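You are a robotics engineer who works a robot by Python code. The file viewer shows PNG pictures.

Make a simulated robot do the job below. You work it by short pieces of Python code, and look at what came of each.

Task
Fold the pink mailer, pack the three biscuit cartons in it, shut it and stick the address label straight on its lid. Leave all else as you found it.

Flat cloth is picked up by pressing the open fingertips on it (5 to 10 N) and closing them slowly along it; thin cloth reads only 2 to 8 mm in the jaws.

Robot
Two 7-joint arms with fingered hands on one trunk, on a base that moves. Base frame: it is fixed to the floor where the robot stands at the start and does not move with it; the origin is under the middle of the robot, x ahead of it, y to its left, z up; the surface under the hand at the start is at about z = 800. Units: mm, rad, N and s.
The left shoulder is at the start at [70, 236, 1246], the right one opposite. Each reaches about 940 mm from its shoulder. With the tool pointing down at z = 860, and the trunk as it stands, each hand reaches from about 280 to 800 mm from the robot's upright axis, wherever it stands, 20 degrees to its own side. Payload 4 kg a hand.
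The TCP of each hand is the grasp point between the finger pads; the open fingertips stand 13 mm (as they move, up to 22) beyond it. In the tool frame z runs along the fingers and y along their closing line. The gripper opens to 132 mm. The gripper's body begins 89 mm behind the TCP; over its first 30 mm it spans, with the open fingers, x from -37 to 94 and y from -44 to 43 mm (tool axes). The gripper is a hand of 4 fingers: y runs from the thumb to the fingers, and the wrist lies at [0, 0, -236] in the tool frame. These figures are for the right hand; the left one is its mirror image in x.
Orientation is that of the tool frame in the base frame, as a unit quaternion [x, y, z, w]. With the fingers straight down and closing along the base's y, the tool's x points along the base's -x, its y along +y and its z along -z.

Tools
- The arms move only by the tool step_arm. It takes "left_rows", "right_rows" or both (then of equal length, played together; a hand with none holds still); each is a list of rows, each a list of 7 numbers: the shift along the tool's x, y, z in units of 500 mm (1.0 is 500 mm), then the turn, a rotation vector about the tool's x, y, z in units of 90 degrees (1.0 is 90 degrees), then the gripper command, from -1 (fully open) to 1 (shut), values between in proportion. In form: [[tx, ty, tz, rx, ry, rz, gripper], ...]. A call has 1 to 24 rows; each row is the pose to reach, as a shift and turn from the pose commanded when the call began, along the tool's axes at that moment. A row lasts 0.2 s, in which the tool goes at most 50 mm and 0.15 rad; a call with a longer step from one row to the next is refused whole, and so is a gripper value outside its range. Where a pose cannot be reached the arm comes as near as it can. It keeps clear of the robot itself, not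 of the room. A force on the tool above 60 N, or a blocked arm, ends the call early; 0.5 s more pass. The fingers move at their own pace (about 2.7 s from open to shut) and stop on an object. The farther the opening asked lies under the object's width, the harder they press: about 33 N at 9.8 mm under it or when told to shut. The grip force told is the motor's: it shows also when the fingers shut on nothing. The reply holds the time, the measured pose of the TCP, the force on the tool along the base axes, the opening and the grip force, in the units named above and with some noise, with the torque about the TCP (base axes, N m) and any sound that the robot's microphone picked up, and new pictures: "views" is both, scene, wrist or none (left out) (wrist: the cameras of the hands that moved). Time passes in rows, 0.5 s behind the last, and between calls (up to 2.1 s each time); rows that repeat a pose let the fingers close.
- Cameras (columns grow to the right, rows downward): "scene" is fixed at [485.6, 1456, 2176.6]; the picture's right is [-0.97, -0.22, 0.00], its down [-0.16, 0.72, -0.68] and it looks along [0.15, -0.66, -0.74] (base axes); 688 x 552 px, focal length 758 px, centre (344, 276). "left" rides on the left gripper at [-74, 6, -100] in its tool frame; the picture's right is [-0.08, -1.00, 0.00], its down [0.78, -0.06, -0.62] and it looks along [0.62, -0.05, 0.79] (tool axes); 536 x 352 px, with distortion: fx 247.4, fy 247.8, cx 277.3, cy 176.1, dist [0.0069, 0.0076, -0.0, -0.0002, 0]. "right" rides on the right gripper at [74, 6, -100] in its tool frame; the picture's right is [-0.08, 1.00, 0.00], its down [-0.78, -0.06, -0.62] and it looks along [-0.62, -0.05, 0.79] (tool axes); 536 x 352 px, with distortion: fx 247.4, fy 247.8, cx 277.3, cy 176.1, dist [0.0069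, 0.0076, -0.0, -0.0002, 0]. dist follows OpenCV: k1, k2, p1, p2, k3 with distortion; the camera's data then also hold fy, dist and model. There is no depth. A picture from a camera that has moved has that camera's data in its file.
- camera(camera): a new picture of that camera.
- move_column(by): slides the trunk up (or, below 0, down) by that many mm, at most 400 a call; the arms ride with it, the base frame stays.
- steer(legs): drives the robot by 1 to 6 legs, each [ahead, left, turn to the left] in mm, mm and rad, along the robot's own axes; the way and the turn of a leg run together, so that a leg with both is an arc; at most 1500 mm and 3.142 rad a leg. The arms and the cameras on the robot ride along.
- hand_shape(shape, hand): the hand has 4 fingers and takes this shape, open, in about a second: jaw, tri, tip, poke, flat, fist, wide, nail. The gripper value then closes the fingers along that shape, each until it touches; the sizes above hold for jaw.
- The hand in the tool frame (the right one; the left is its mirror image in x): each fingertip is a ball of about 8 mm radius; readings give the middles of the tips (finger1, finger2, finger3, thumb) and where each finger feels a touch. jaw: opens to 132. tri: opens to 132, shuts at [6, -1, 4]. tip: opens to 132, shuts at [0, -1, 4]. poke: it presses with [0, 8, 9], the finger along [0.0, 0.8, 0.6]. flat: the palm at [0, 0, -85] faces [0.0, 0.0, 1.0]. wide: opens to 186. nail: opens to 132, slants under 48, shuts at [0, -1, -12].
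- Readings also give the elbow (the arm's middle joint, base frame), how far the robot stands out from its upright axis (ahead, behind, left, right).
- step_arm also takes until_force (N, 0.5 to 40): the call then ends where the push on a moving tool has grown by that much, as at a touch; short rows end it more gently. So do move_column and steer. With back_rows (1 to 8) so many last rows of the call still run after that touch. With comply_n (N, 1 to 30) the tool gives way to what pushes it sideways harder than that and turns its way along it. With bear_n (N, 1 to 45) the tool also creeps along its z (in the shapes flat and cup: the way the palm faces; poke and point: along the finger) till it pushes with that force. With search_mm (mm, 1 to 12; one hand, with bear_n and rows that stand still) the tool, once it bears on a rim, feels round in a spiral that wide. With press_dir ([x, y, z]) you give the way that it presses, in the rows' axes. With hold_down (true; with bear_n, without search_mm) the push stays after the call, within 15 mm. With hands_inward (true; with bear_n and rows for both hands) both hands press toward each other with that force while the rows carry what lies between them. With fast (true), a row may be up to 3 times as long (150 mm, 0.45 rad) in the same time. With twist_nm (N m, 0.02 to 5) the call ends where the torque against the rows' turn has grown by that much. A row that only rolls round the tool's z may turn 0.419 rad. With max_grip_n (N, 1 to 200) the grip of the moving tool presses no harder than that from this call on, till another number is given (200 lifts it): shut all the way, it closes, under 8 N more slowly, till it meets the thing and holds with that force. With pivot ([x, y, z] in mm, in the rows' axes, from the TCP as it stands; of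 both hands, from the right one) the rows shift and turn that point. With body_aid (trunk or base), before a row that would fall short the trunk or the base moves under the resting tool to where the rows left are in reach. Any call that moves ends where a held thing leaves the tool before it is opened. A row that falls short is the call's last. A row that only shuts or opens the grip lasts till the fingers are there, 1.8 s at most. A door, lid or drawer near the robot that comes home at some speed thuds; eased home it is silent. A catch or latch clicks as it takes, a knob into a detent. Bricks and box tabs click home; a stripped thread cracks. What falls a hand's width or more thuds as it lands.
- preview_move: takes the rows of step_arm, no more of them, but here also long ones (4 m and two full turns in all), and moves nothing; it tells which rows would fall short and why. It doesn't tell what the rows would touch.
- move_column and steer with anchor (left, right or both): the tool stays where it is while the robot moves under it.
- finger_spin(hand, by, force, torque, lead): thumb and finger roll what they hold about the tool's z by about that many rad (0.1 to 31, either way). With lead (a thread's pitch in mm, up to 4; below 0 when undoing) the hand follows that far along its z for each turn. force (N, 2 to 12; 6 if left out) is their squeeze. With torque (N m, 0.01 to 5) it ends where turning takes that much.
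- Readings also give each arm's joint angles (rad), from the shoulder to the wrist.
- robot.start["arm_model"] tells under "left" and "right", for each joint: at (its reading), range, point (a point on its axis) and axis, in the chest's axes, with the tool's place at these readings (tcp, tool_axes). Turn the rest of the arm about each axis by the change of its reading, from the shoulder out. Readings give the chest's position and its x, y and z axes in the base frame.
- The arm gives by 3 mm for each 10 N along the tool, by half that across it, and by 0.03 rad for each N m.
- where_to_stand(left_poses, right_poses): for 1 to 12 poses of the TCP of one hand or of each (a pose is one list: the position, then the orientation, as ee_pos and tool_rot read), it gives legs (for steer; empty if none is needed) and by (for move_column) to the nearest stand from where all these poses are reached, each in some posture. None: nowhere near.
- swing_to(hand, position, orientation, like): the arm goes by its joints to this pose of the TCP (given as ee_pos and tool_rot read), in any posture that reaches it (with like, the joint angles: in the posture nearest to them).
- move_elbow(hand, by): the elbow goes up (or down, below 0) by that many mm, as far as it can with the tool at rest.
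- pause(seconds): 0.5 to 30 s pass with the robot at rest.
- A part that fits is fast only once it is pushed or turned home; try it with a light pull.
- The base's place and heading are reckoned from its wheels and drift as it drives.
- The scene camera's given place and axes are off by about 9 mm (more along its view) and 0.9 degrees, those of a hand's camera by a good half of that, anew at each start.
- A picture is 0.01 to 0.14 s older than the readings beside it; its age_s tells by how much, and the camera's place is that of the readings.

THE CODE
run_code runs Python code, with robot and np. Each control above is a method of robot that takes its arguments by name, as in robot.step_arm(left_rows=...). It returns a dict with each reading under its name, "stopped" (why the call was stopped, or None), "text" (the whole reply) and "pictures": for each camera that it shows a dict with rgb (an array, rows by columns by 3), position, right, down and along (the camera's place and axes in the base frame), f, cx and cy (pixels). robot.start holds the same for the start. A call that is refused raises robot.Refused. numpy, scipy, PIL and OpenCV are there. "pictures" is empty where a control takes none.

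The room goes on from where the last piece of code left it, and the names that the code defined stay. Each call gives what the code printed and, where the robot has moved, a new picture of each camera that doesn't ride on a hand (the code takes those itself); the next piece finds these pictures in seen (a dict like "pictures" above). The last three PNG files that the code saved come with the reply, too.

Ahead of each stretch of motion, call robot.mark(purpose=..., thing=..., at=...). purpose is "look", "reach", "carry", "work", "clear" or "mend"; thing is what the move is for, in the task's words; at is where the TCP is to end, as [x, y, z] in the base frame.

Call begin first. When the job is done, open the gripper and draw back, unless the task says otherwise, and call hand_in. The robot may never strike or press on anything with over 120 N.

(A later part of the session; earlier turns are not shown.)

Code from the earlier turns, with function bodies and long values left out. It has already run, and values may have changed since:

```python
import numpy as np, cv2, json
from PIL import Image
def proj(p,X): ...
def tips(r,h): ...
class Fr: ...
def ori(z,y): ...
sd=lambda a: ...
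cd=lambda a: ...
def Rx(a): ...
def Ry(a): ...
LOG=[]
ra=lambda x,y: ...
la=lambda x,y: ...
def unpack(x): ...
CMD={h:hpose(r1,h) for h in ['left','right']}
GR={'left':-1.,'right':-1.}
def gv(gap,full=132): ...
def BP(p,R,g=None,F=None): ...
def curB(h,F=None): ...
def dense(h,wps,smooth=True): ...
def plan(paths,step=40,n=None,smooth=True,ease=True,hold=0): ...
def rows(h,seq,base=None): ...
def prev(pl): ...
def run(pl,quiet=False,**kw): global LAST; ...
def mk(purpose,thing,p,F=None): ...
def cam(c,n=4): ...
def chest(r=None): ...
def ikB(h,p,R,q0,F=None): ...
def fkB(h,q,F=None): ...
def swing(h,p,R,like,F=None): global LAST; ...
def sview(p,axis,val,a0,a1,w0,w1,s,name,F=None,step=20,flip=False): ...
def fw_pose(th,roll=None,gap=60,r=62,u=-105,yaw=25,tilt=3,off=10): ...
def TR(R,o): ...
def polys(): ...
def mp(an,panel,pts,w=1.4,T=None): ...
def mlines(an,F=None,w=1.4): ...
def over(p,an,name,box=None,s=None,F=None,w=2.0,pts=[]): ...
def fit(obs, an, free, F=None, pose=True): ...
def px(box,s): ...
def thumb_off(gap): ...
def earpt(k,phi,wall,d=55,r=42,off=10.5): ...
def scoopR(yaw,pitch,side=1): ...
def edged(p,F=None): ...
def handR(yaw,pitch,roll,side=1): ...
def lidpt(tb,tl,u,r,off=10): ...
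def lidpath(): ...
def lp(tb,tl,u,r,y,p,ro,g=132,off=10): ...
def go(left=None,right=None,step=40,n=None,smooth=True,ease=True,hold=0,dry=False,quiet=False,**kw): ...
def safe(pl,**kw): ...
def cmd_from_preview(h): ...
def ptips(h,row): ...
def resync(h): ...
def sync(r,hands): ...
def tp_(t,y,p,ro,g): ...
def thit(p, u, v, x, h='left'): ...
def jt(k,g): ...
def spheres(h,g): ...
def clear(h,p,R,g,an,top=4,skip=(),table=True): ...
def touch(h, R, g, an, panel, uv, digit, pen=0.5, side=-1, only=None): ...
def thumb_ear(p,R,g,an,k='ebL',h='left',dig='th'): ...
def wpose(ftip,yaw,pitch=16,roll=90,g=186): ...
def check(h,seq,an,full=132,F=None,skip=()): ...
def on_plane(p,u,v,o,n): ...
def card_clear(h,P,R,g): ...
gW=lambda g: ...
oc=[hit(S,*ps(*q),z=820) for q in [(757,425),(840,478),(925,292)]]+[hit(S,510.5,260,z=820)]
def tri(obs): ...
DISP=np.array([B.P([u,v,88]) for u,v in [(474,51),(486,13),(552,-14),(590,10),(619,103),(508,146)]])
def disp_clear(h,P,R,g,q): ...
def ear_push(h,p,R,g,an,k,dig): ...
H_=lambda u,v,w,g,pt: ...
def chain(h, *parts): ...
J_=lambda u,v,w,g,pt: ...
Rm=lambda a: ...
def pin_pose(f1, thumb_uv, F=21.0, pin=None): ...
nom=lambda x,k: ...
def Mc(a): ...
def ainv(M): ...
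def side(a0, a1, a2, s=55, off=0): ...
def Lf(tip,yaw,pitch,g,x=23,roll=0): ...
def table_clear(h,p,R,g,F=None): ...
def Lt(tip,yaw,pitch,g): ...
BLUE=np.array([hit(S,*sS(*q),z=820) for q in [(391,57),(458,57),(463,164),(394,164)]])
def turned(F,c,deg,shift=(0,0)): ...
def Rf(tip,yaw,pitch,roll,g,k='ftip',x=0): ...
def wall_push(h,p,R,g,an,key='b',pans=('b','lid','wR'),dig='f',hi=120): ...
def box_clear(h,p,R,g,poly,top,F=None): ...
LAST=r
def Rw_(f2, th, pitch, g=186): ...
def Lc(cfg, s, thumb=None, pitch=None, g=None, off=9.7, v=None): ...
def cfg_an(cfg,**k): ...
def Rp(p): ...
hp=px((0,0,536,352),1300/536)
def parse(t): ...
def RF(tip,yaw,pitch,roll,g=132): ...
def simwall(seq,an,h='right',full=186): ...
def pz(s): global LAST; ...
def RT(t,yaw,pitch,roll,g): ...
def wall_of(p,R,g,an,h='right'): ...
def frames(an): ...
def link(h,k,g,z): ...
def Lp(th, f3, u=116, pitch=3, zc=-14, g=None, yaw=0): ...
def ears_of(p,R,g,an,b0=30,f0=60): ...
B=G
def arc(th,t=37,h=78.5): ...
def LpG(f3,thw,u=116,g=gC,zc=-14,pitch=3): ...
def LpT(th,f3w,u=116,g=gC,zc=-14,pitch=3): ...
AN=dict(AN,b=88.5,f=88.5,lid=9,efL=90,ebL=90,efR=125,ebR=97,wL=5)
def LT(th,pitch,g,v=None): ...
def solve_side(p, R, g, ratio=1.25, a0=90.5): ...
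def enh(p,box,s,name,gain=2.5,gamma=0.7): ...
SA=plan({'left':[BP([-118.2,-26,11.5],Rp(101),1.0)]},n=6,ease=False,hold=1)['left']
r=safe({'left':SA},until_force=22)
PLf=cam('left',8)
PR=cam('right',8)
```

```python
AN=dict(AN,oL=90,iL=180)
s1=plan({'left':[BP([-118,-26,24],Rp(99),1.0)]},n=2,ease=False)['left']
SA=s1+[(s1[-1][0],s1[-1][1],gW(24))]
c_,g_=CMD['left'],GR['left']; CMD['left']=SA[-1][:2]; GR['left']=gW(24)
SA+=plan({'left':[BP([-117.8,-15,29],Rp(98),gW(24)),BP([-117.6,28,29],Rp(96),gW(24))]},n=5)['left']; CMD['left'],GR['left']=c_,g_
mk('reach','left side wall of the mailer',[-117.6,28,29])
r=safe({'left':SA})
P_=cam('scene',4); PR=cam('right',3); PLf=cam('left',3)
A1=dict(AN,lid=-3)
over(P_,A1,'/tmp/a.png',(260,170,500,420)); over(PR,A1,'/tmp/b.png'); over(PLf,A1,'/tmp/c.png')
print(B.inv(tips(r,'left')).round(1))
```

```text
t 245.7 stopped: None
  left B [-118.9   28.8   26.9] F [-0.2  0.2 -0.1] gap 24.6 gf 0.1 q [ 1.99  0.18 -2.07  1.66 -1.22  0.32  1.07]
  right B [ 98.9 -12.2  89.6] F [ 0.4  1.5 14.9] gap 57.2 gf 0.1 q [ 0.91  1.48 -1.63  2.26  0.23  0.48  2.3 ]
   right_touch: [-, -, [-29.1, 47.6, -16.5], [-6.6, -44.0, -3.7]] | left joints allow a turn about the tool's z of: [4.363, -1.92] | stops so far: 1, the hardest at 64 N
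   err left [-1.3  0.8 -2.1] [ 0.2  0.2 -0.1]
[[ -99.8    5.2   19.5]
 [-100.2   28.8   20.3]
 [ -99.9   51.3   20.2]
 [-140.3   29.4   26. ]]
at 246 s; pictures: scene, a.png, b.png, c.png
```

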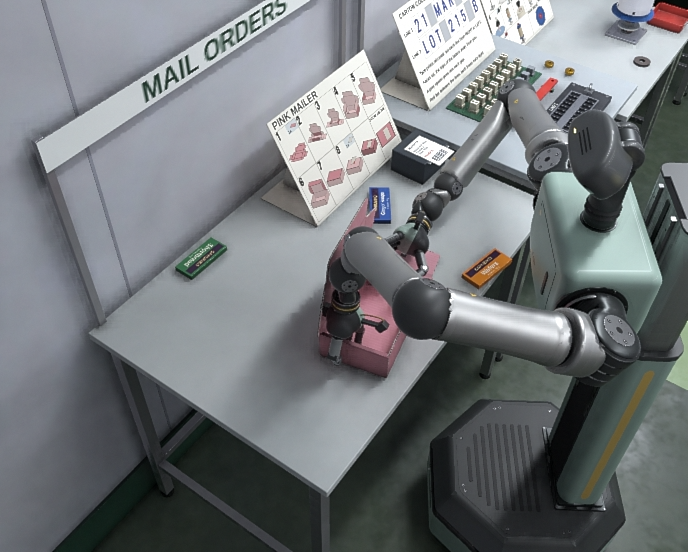

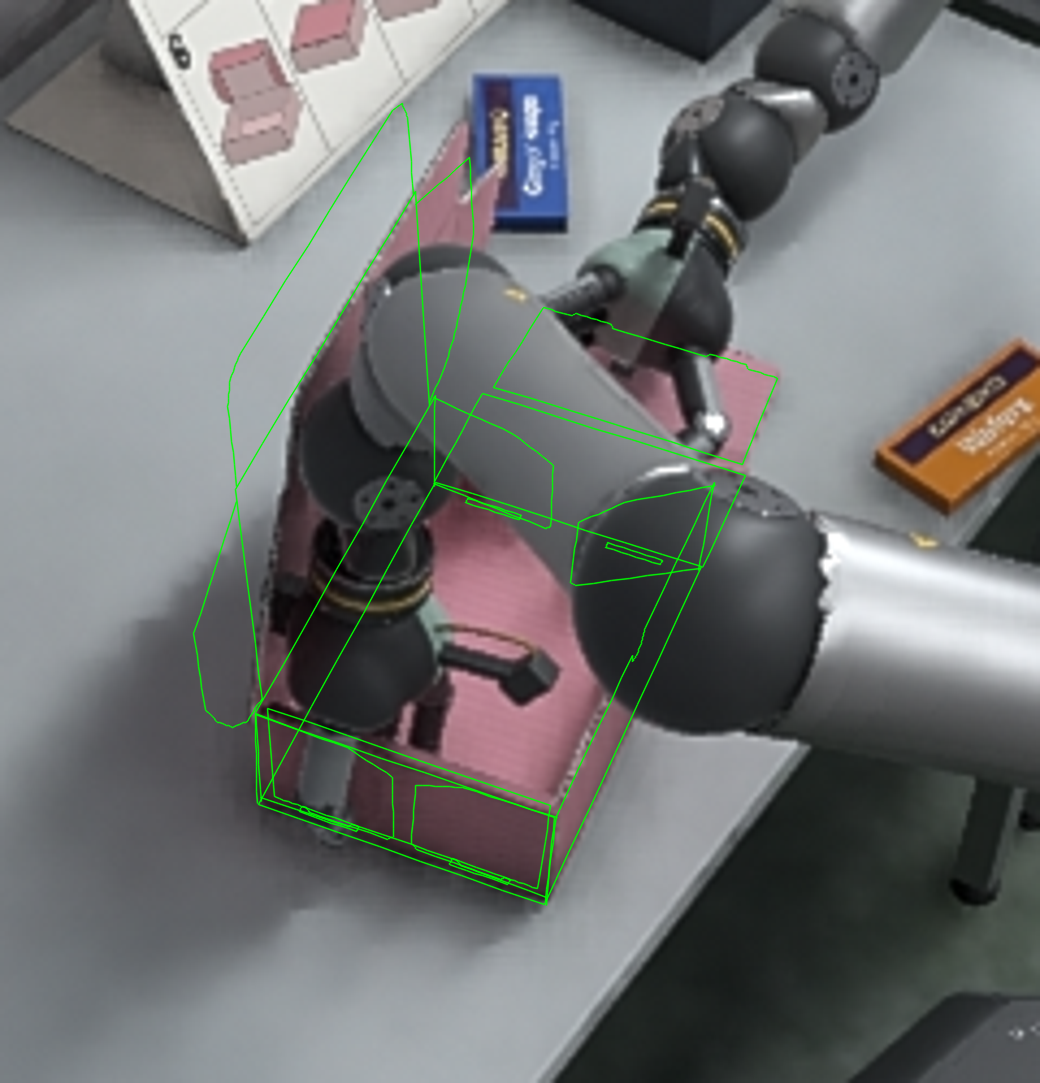

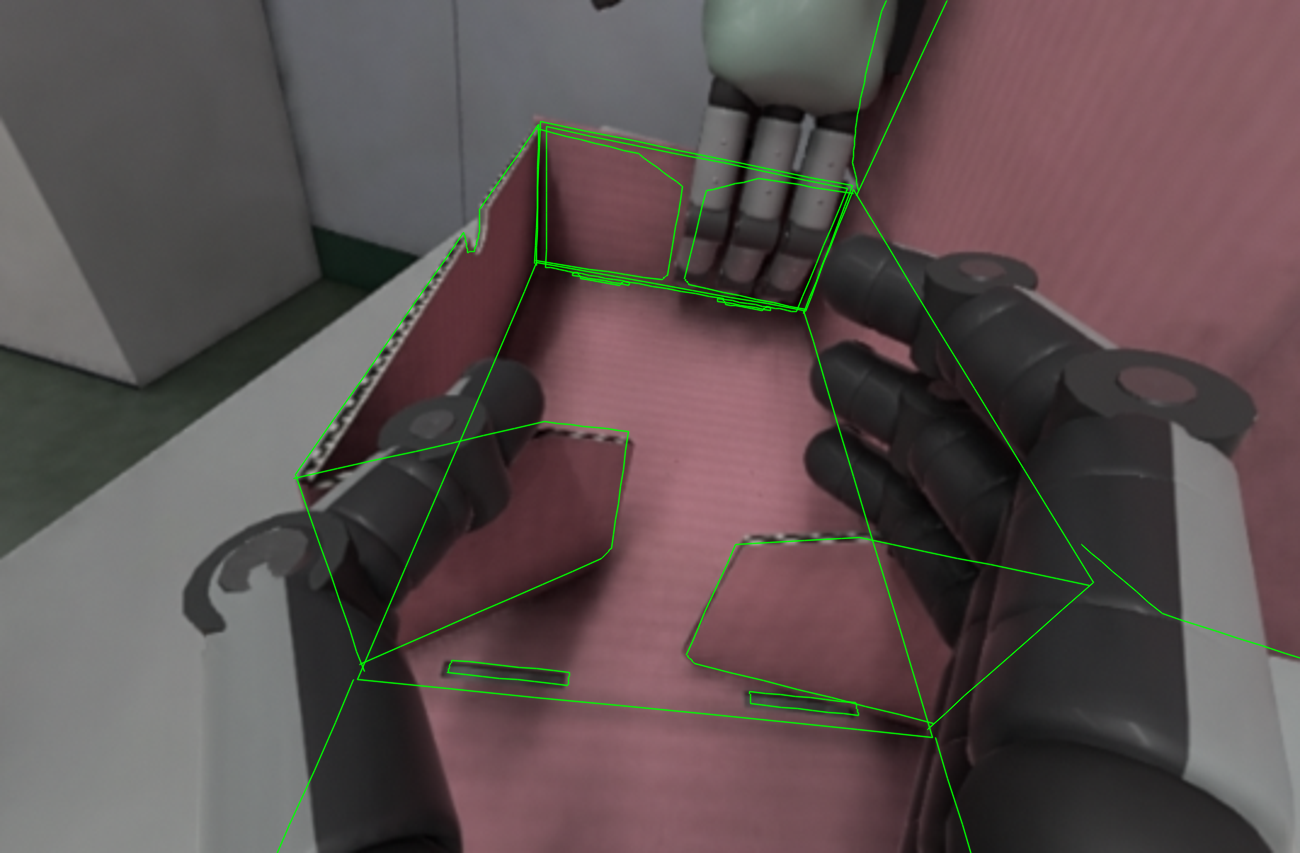

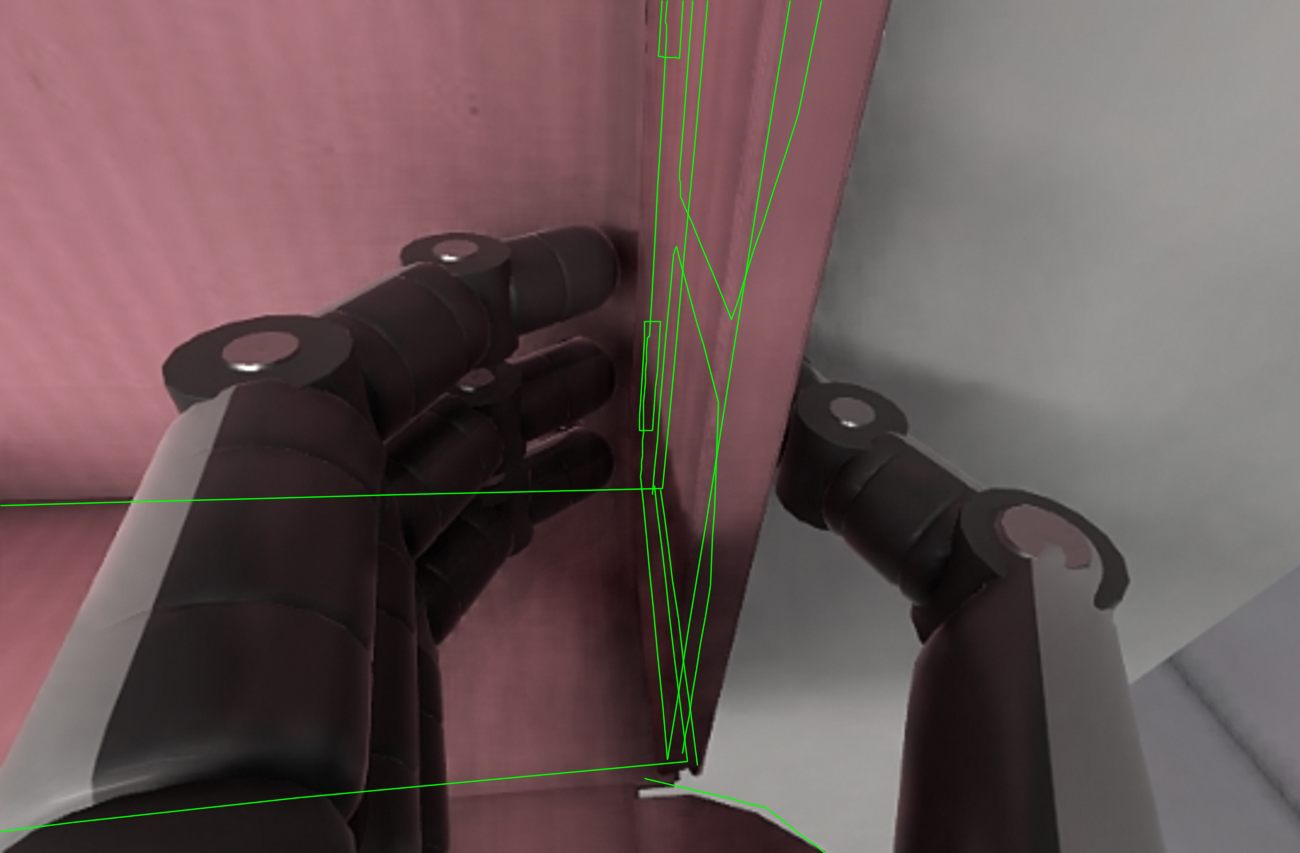

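```python
RG=Rx(-12)@Rp(96); print(RG.round(2))
pG=np.array([-116.8,29,32.])
SA=plan({'left':[BP(pG,RG,gW(20))]},n=4,ease=False)['left']; SA=[(p,R,gW(24)) for p,R,g in SA[:2]]+SA[2:]
SA[2]=(SA[2][0],SA[2][1],gW(18)); SA[3]=(SA[3][0],SA[3][1],gW(11))
SA+=[(SA[-1][0],SA[-1][1],1.0)]*2
print(clear('left',pG,RG,10,dict(AN,lid=-10),5))
r=safe({'left':SA},max_grip_n=200)
P_=cam('scene',4); PR=cam('right',3)
A1=dict(AN,lid=-8)
over(P_,A1,'/tmp/a.png',(260,170,500,420)); over(PR,A1,'/tmp/b.png')
print(B.inv(tips(r,'left')).round(1))
```

```text
[[ 0.    0.99 -0.1 ]
 [ 0.98 -0.02 -0.21]
 [-0.21 -0.1  -0.97]]
[(-12.8, 'tuck', 'wrist'), (-9.4, 'lid', 'wrist'), (-3.3, 'wL', 'box'), (-0.9, 'oL', 'thtip'), (0.9, 'iL', 'f3tip')]
t 248.0 stopped: None
  left B [-117.3   29.3   30.3] F [-2.5 -0.2  0.5] gap 10.7 gf 32.7 q [ 1.99  0.02 -2.18  1.4  -1.28  0.62  0.89]
  right B [100.8 -10.6  90.9] F [ 1.4  1.9 15.7] gap 57.8 gf 0.1 q [ 0.91  1.49 -1.63  2.27  0.23  0.48  2.3 ]
   left_mean force: [-0.1, 2.0, 0.12] | left_touch: [[-23.6, 4.9, 5.3], [0.4, 4.9, 4.1], [22.9, 4.8, 5.1], [-0.5, -5.2, 1.3]] | right_mean force: [1.48, -0.68, 16.29] | right_touch: [-, -, [-29.5, 48.0, -14.9], [-7.4, -43.6, -4.2]] | left joints allow a turn about the tool's z of: [4.189, -2.094] | stops so far: 1, the hardest at 64 N
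   err left [-0.5  0.3 -1.7] [ 0.1 -0.2 -0.1]
[[-108.2    5.2   29.4]
 [-107.6   27.8   26.2]
 [-107.3   50.9   20.7]
 [-127.9   29.    28.9]]
at 248 s; pictures: scene, a.png, b.png
```

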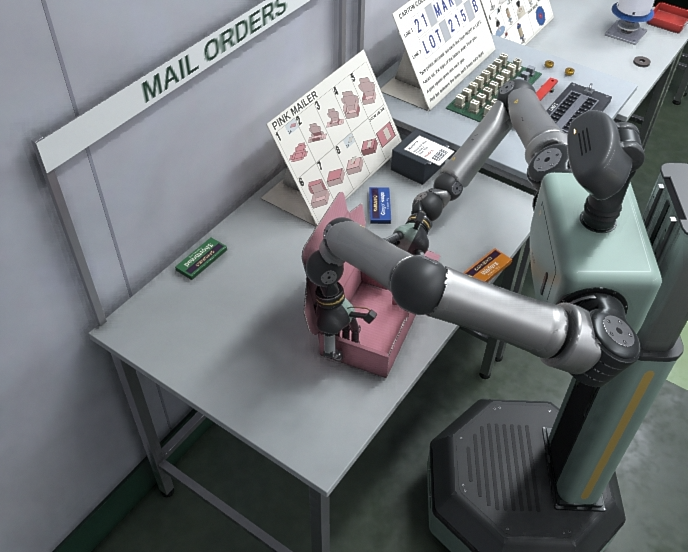

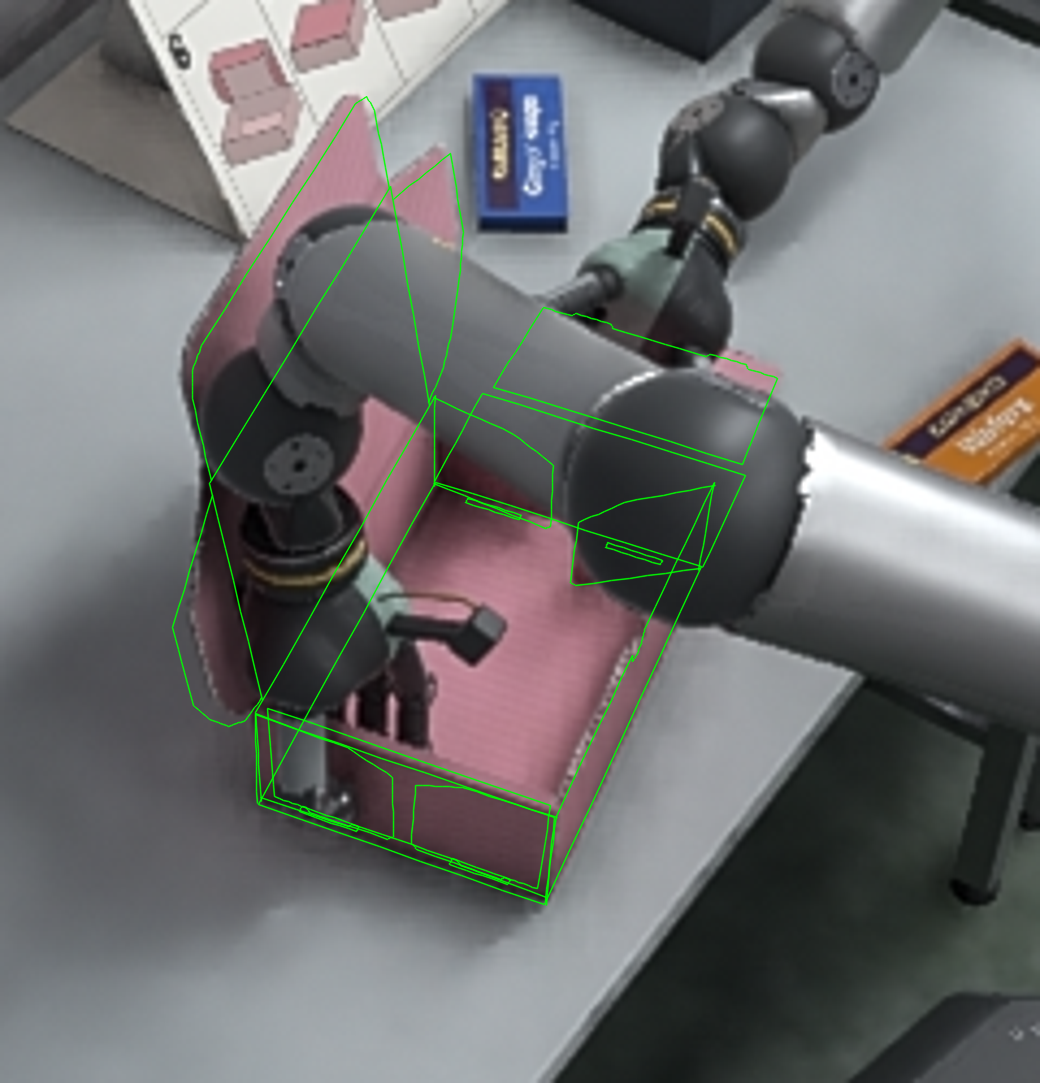

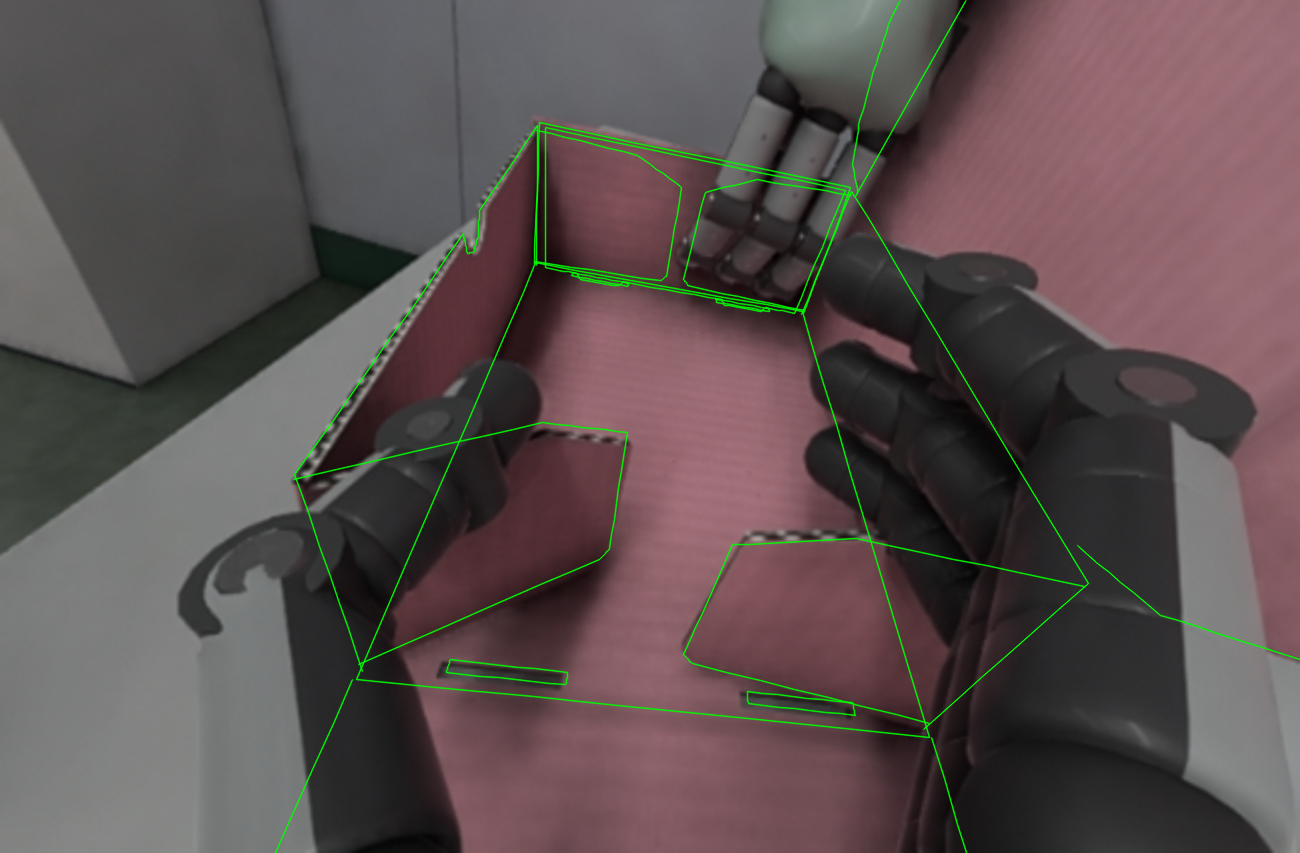

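```python
print(B.inv(np.array(DISP)).round(0).tolist())
AN=dict(AN,lid=-6,b=85,f=85,efR=104,ebR=92,wL=17)
def RpR(p): return ori([-cd(p),0,-sd(p)],[-sd(p),0,cd(p)])
VR=-22
def RFt(f,pitch,g,v=None):
    R=RpR(pitch); return np.array([f[0],VR if v is None else v,f[1]])-R@np.r_[0,jt('ftip',g)],R
def RTt(t,pitch,g,v=None):
    R=RpR(pitch); return np.array([t[0],VR if v is None else v,t[1]])-R@np.r_[0,jt('ttip',g)],R
pG,RG=curB('left')
def Ltilt(tau,dz=0):
    c=np.array([-123.7,0,0]); return BP(c+Ry(-tau)@(pG-c)+[0,0,dz],Ry(-tau)@RG,1.0)
pR,RR=curB('right')
hv=RFt((288,84),29,46)
wr=[BP(pR+[3,0,26],RR,gW(62)),BP([200,-16,135],handR(0,14,45,-1),gW(54)),BP([300,VR,105],handR(0,26,10,-1),gW(48)),BP(*hv,gW(46))]
SR=chain('right',(wr[:1],3),(wr[1:],12))
TAU=[0]*7+list(np.interp(np.linspace(0,1,9)[1:],[0,.2,.8,1],[0,2,15,17]))
SL=[Ltilt(t) for t in TAU]
for i,((p,R,g),t) in enumerate(zip(SR,TAU)):
    pb,Rb,gp=B.inv(p),B.R.T@R,(1-g)/2*186
    print(i,pb.round(0),round(gp),round(t,1),clear('right',pb,Rb,gp,dict(AN,roll=t),3),'blue',box_clear('right',pb,Rb,gp,BLUE,21),'or',box_clear('right',pb,Rb,gp,oc,21),'disp',box_clear('right',pb,Rb,gp,DISP,89))
prev({'left':SL,'right':SR});
```

```text
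[[508.0, 55.0, 88.0], [524.0, 18.0, 88.0], [593.0, -2.0, 88.0], [628.0, 26.0, 88.0], [647.0, 122.0, 88.0], [532.0, 153.0, 88.0]]
0 [102. -11.  92.] 59 0 [(-0.6, 'efR', 'thdist'), (0.6, 'ebR', 'f3dip'), (18.9, 'f', 'thmid')] blue 72 or 105 disp 141
1 [103. -11. 101.] 60 0 [(7.9, 'efR', 'thdist'), (9.3, 'ebR', 'f3dip'), (21.9, 'f', 'thmid')] blue 78 or 109 disp 141
2 [104. -11. 110.] 62 0 [(16.4, 'efR', 'thdist'), (18.1, 'ebR', 'f3dip'), (26.9, 'f', 'thmid')] blue 85 or 113 disp 142
3 [125. -12. 119.] 60 0 [(23.1, 'efR', 'thtip'), (28.4, 'ebR', 'f3tip'), (32.2, 'wR', 'f3pip')] blue 98 or 112 disp 127
4 [145. -13. 126.] 59 0 [(37.0, 'efR', 'thtip'), (38.2, 'wR', 'f3mid'), (44.0, 'ebR', 'f3tip')] blue 108 or 109 disp 116
5 [164. -14. 131.] 57 0 [(44.1, 'wR', 'f3mid'), (53.9, 'efR', 'thtip'), (59.3, 'f', 'thtip')] blue 106 or 109 disp 108
6 [184. -15. 134.] 55 0 [(50.2, 'wR', 'f3dip'), (71.6, 'efR', 'thtip'), (75.3, 'f', 'thtip')] blue 108 or 112 disp 102
7 [203. -16. 135.] 54 1.2 [(61.0, 'wR', 'f3dip'), (84.7, 'iR', 'thpip'), (89.4, 'efR', 'thtip')] blue 113 or 117 disp 97
8 [223. -17. 134.] 53 3.1 [(68.4, 'iR', 'thpip'), (77.3, 'wR', 'f3dip'), (81.8, 'oR', 'thtip')] blue 118 or 125 disp 90
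9 [245. -19. 130.] 52 5.8 [(49.1, 'iR', 'thmid'), (77.0, 'oR', 'thtip'), (88.6, 'table', 'thpip')] blue 125 or 127 disp 83
10 [266. -20. 125.] 51 8.5 [(23.0, 'iR', 'thtip'), (82.5, 'oR', 'thtip'), (83.0, 'table', 'thpip')] blue 129 or 132 disp 78
11 [284. -21. 118.] 50 11.2 [(12.5, 'iR', 'thtip'), (76.2, 'table', 'thpip'), (95.4, 'oR', 'thtip')] blue 126 or 137 disp 75
12 [296. -22. 109.] 48 13.9 [(27.8, 'iR', 'f3tip'), (68.3, 'table', 'thpip'), (98.6, 'oR', 'f3tip')] blue 117 or 141 disp 72
13 [304. -22.  93.] 47 15.8 [(13.5, 'iR', 'f1tip'), (53.0, 'table', 'thtip'), (96.1, 'oR', 'f1tip')] blue 106 or 142 disp 64
14 [307. -22.  59.] 46 17.0 [(19.7, 'table', 'thtip'), (25.7, 'iR', 'f1dip'), (97.1, 'oR', 'f1tip')] blue 94 or 125 disp 39
PREVIEW every row is in reach
left fingertips at the last pose, as now bent (base frame): [[678.0, 468.0, 835.0], [700.0, 462.0, 830.0], [722.0, 456.0, 826.0], [704.0, 482.0, 828.0]]
right fingertips at the last pose, as now bent (base frame): [[554.0, 81.0, 889.0], [577.0, 77.0, 889.0], [599.0, 73.0, 889.0], [570.0, 40.0, 823.0]]
at 248 s; pictures: scene
```

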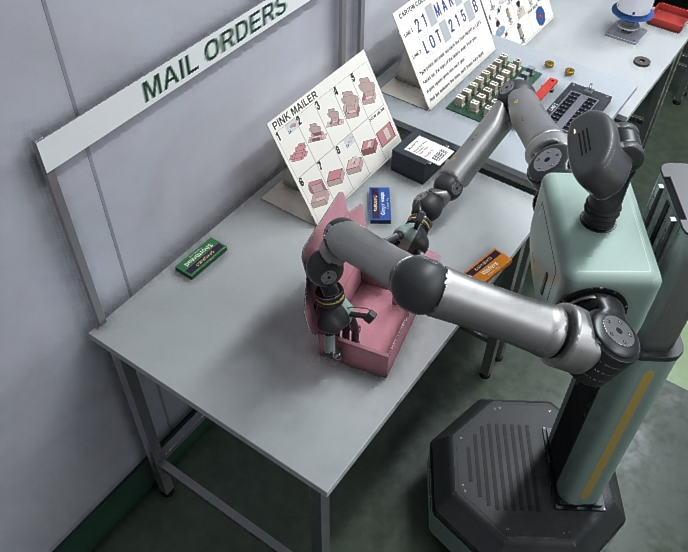

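```python
hv=RFt((294,84),29,46)
wr=[BP(pR+[3,0,26],RR,gW(62)),BP([210,-16,138],handR(0,14,45,-1),gW(54)),BP([312,VR,110],handR(0,26,10,-1),gW(48)),BP(*hv,gW(46))]
SR=chain('right',(wr[:1],3),(wr[1:],12)); SR=[(p,R,gW(62) if i<4 else g) for i,(p,R,g) in enumerate(SR)]+[SR[-1]]
TAU=[0]*8+list(np.interp(np.linspace(0,1,9)[1:],[0,.2,.8,1],[0,2,15,17]))
SL=[Ltilt(t) for t in TAU]
print(min((clear('right',B.inv(p),B.R.T@R,(1-g)/2*186,dict(AN,roll=t),1)[0],i) for i,((p,R,g),t) in enumerate(zip(SR,TAU)) if i>2))
mk('reach','right side wall of the mailer',hv[0])
r=safe({'left':SL,'right':SR})
P_=cam('scene',4); PR=cam('right',3); PLf=cam('left',3)
A1=dict(AN,roll=17)
over(P_,A1,'/tmp/a.png',(260,170,500,420)); over(PR,A1,'/tmp/b.png'); over(PLf,A1,'/tmp/c.png')
```

```text
((19.7, 'table', 'thtip'), 14)
t 252.2 stopped: None
  left B [-126.3   29.    32.5] F [-0.1  1.  -0.5] gap 10.5 gf 32.9 q [ 1.95  0.22 -2.13  1.42 -1.17  0.71  0.77]
  right B [312.3 -22.4  58.8] F [ 0.3  0.7 -0.2] gap 46.1 gf 0.0 q [ 0.87  2.02 -1.45  2.24 -0.26  0.77  0.84]
   left_touch: [[-22.7, 6.1, 4.5], [-0.6, 5.9, 2.9], [24.0, 6.3, 3.7], [-0.1, -2.9, 2.1]] | left joints allow a turn about the tool's z of: [4.014, -2.269] | right joints allow a turn about the tool's z of: [2.094, -3.84] | stops so far: 1, the hardest at 64 N
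   err left [ 0.2 -0.  -0.1] [-0.   0.3  0. ]
   err right [-1.1 -0.4 -0.5] [ 0.  -0.   0.1]
at 252 s; pictures: scene, a.png, b.png, c.png
```

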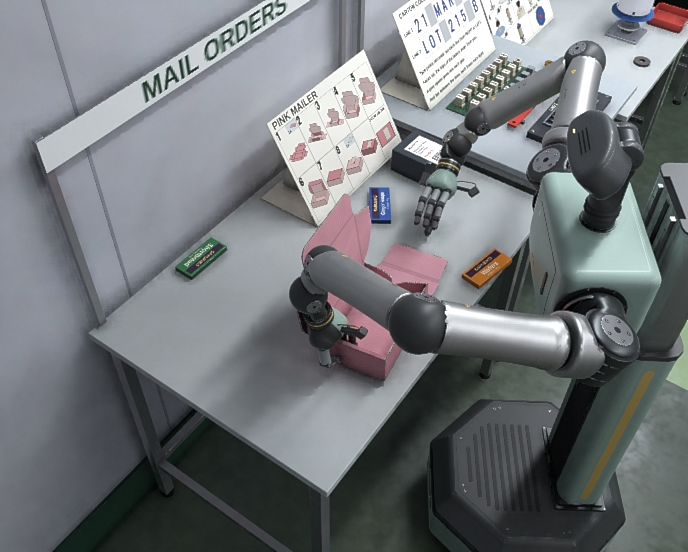

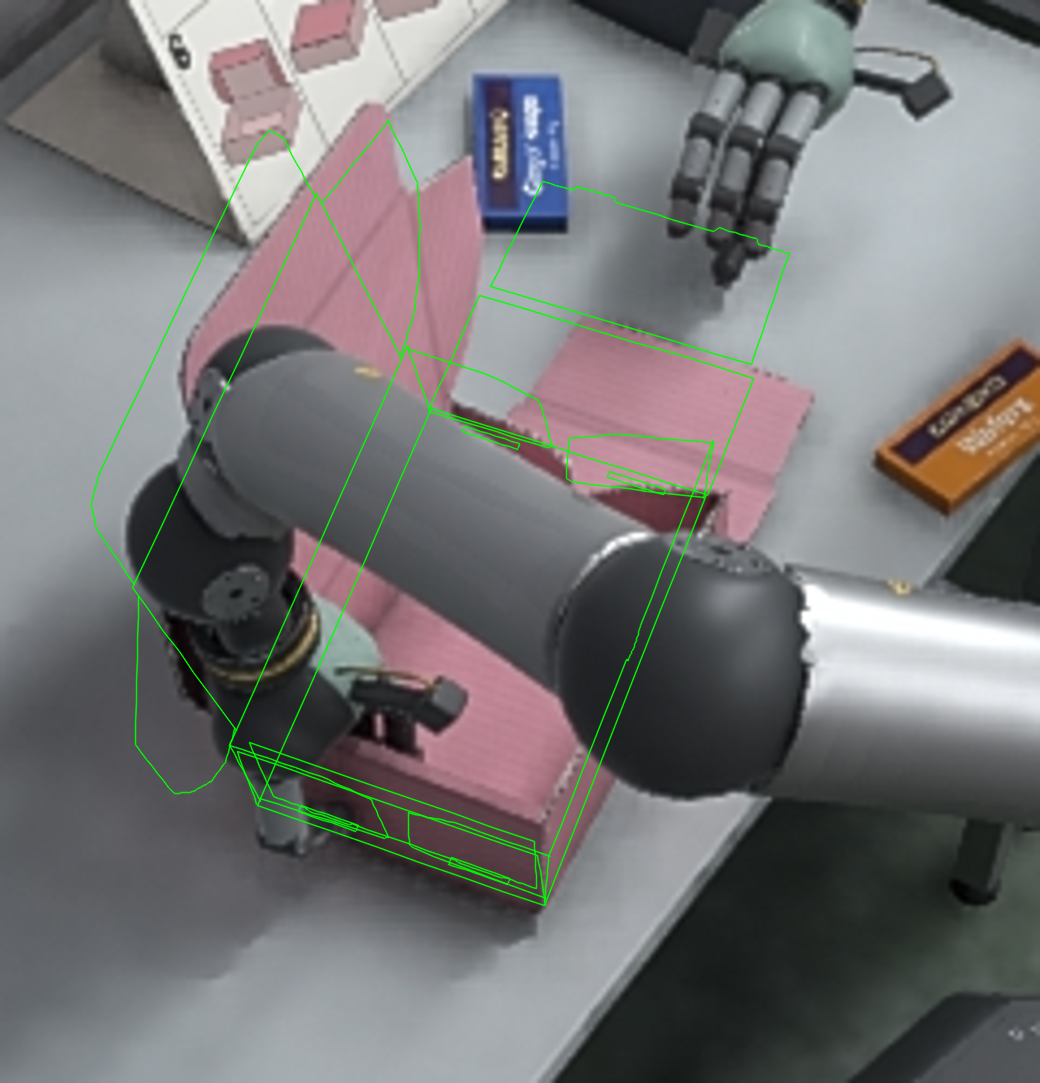

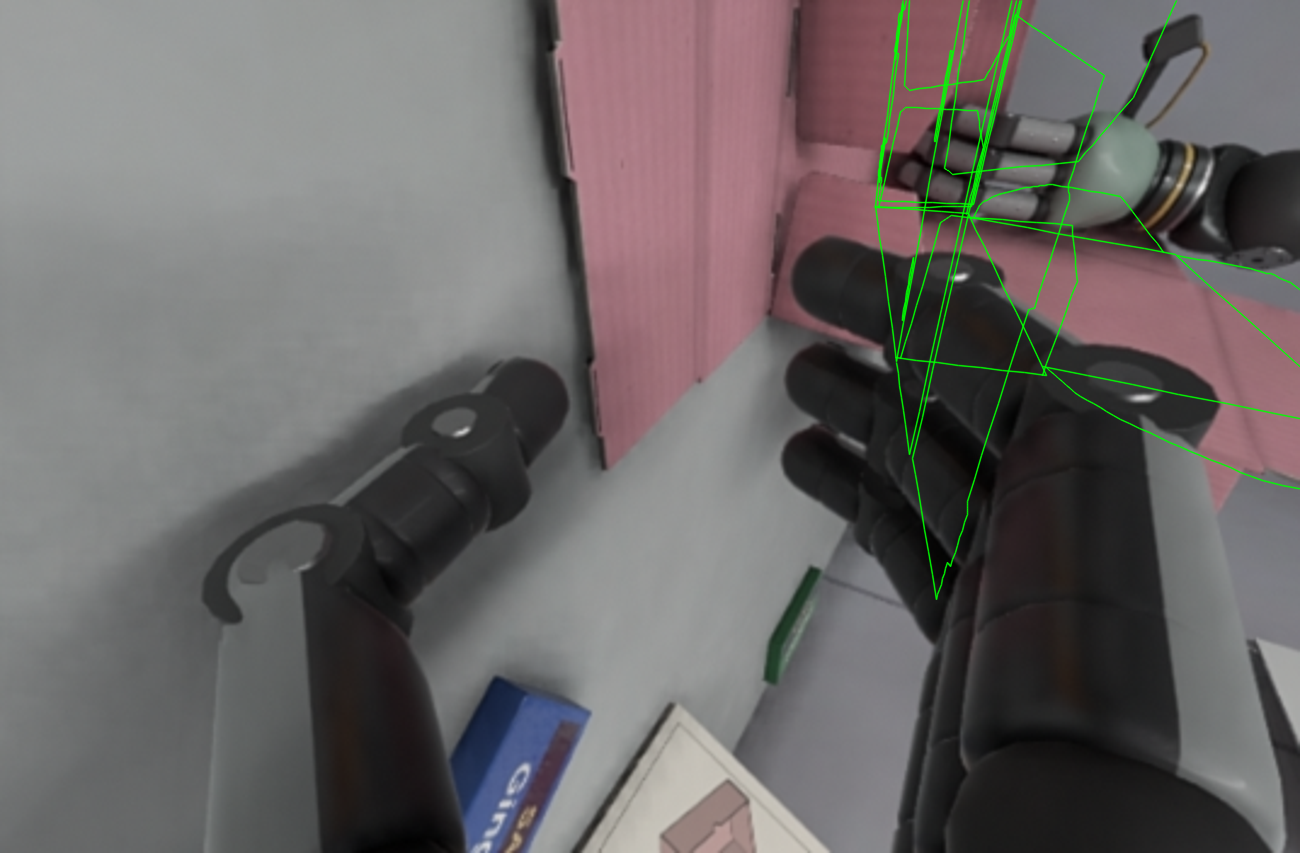

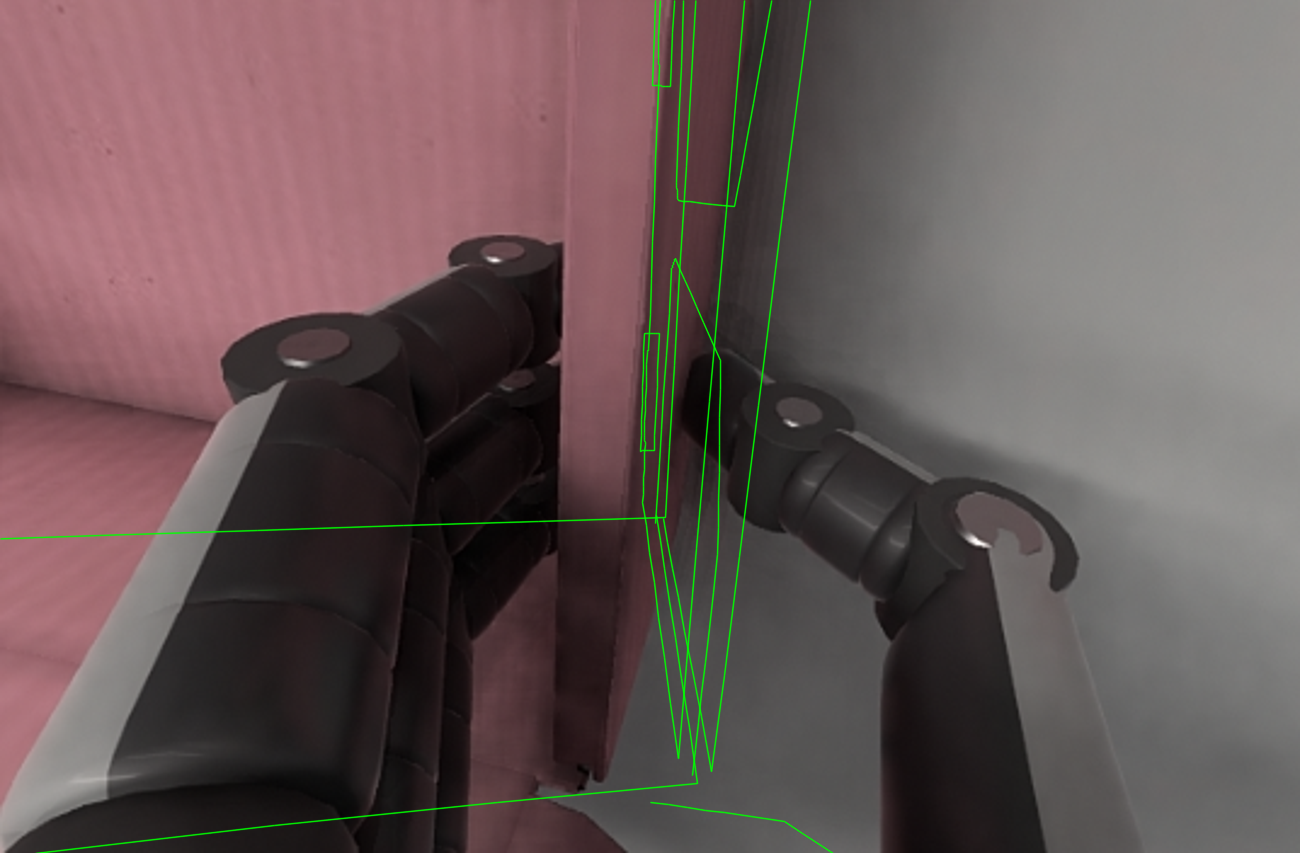

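```python
sp_=px((260,170,500,420),1036/240)
obs=[(PR,'iR',(276.9,72.8),hp(605,467)),(PR,'oR',(197,80),hp(700,381)),(PR,'base',(122.3,79.2),hp(770,317)),(PR,'iR',(279.9,-31),hp(565,175)),(PR,'iR',(279.9,-53),hp(549,47)),
(PR,'ebR',(194.3,86),hp(808,173)),(PR,'efR',(194.3,-86),hp(800,143)),(PR,'lid',(111.5,307.4),hp(1228,470)),
(P_,'iR',(276.9,-72.8),sp_(814,396)),(P_,'iR',(276.9,72.8),sp_(582,318)),(P_,'base',(-122.3,-79.2),sp_(538,908)),(P_,'oL',(-197,-80),sp_(541,822)),(P_,'wR',(177.3,277.7),sp_(468,157)),(P_,'lid',(111.5,307.4),sp_(408,190)),(P_,'b',(119.8,152.8),sp_(455,402)),(P_,'f',(119.8,-152.8),sp_(724,494))]
G,a=fit(obs,dict(AN,roll=0,oR=1,iR=0),['b','f','lid','wR','ebR','efR','oR'])
over(P_,a,'/tmp/a.png',(260,170,500,420),F=G); over(PR,a,'/tmp/b.png',F=G); over(PLf,a,'/tmp/c.png',F=G)
print(G.inv(tips(LAST,'left')).round(1))
```

```text
res [ 2.3  1.3  2.3  0.6 -2.8  0.1 -1.4 -6.3 -0.7  4.5 -1.6  1.3 -1.  -0.8
  4.8  3.6 -1.2  0.3 -0.8 -0.3 -0.5  2.7  1.   2.5 -0.2  1.4 -4.1  0.7
  2.4  1.4  1.1  2.2]
shift [-7.5 -8.6  0. ] turn -3.38 {'b': 92.1, 'f': 89.6, 'lid': -18.8, 'wR': 5.2, 'ebR': 119.6, 'efR': 101.2, 'oR': 1.6}
[[-109.3    6.5   33.7]
 [-110.    30.1   29.3]
 [-109.2   52.1   25.5]
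 [-129.3   30.5   29.6]]
at 252 s; pictures: a.png, b.png, c.png
```

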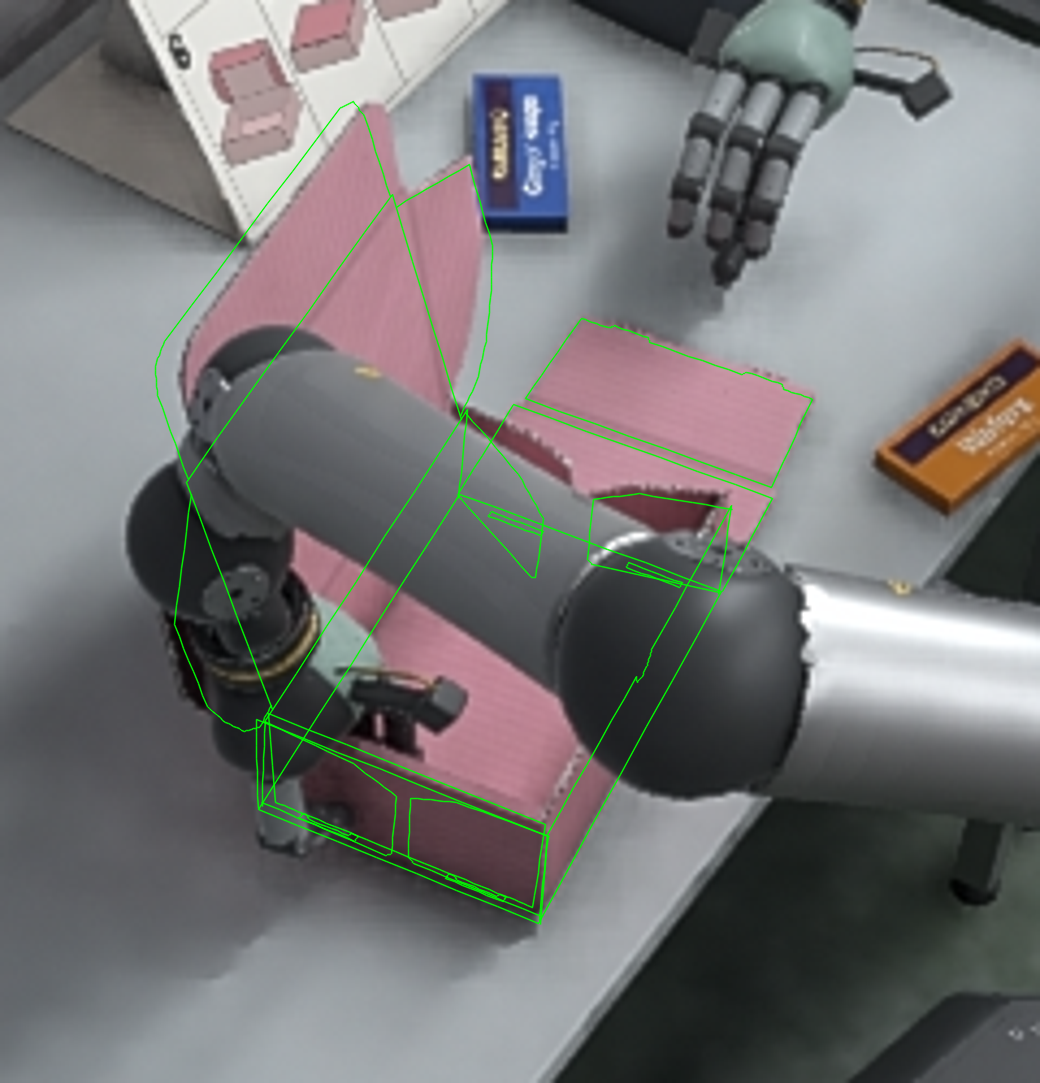

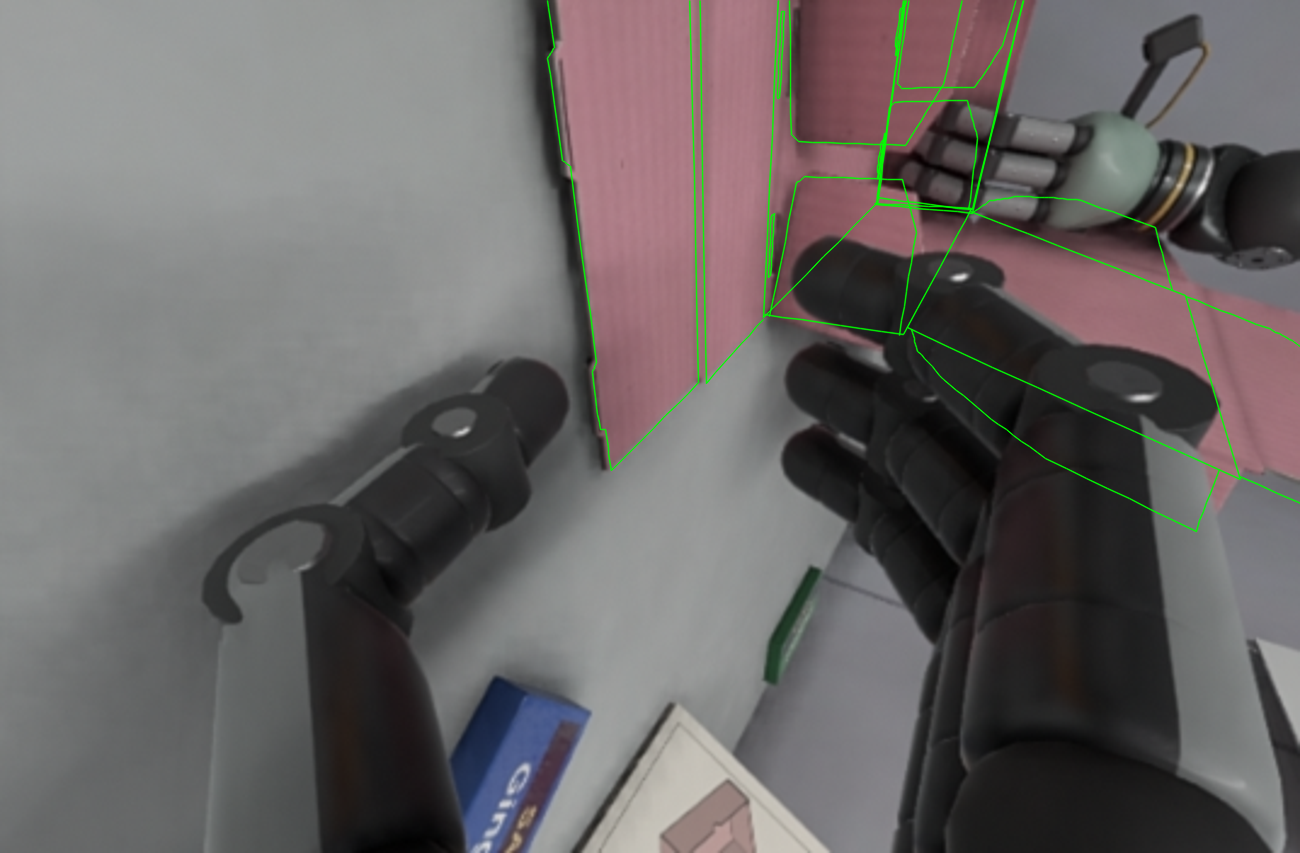

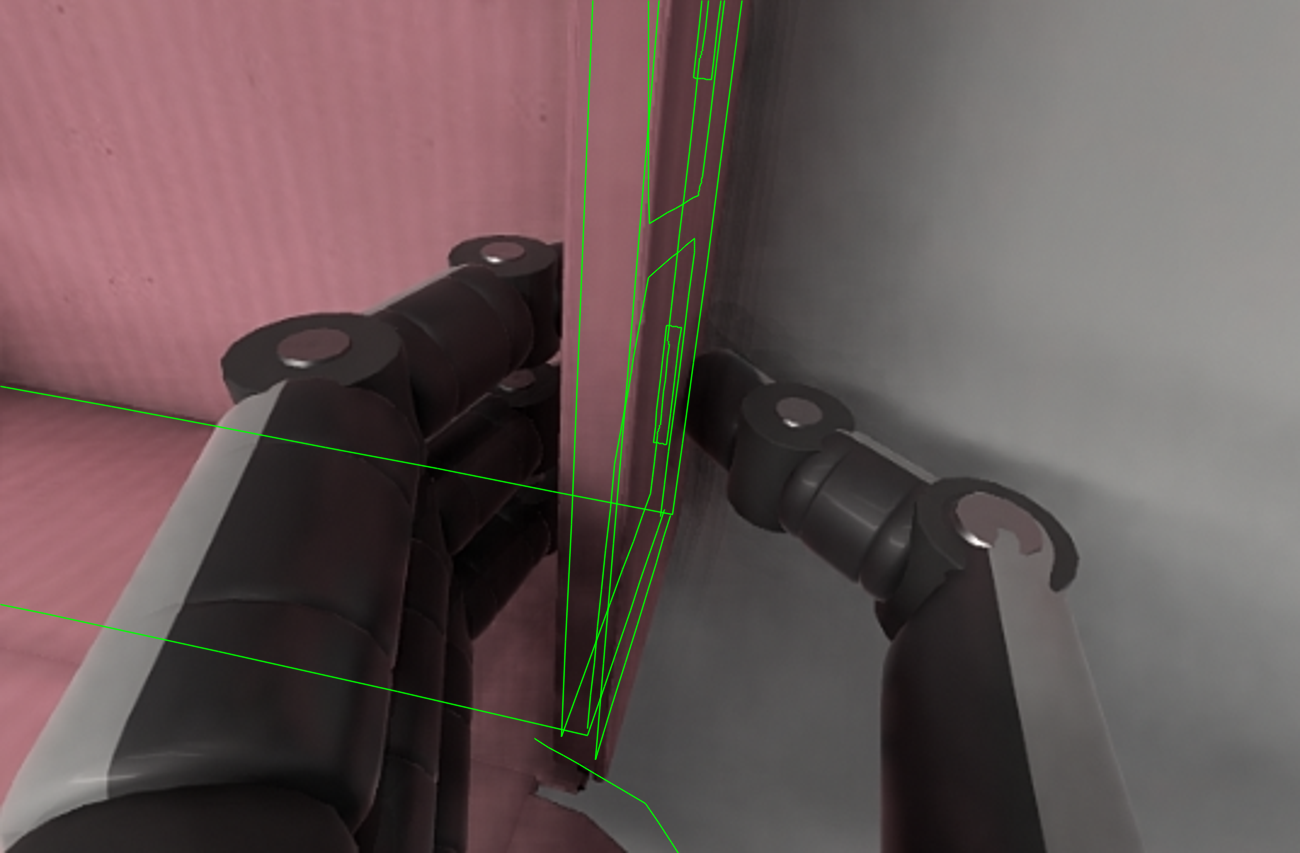

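```python
names=['Fr','turned','ori','handR','Rp','RpR','gv','gW','BP','curB','plan','chain','prev','run','safe','go','resync','swing','mk','show','tips','hpose','ikB','pz','parse','cam','proj','ray','hit','on_plane','tri','crop','enh','bview','sview','topview','over','px','hp','fit','frames','mp','polys','spheres','jt','clear','check','table_clear','box_clear','card_clear','disp_clear','edged','side','solve_side','Lc','Lf','Lt','LT','Rf','RT','RF','RFt','RTt','Lp','Ltilt','cfg_an']
S=cam('scene',6); PLc=cam('left',4); PRc=cam('right',4)
print(S.keys())
c=proj(S,np.array([[B.c[0],B.c[1],830]]))
print(c)
from PIL import Image
Image.fromarray(np.clip(S['rgb'],0,255).astype('uint8')).resize((1376,1104),Image.LANCZOS).save('s.png')
Image.fromarray(np.clip(PLc['rgb'],0,255).astype('uint8')).resize((1300,854),Image.LANCZOS).save('l.png')
Image.fromarray(np.clip(PRc['rgb'],0,255).astype('uint8')).resize((1300,854),Image.LANCZOS).save('r.png')
print(curB('left')); print(curB('right'))
```

```text
dict_keys(['position', 'right', 'down', 'along', 'f', 'cx', 'cy', 'age_s', 'rgb'])
[[372.22099651 319.08598375]]
(array([-126.45739173,   29.        ,   32.61911695]), array([[ 0.0607875 ,  0.98095935,  0.18445497],
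       [ 0.9781476 , -0.02173269, -0.20677273],
       [-0.19882694,  0.19299338, -0.96084411]]))
(array([313.40219676, -22.        ,  59.31083718]), array([[-4.52783431e-17, -4.84809620e-01, -8.74619707e-01],
       [-1.00000000e+00,  6.08873888e-17,  5.60127454e-17],
       [ 4.16333634e-17,  8.74619707e-01, -4.84809620e-01]]))
at 252 s; pictures: s.png, l.png, r.png
```

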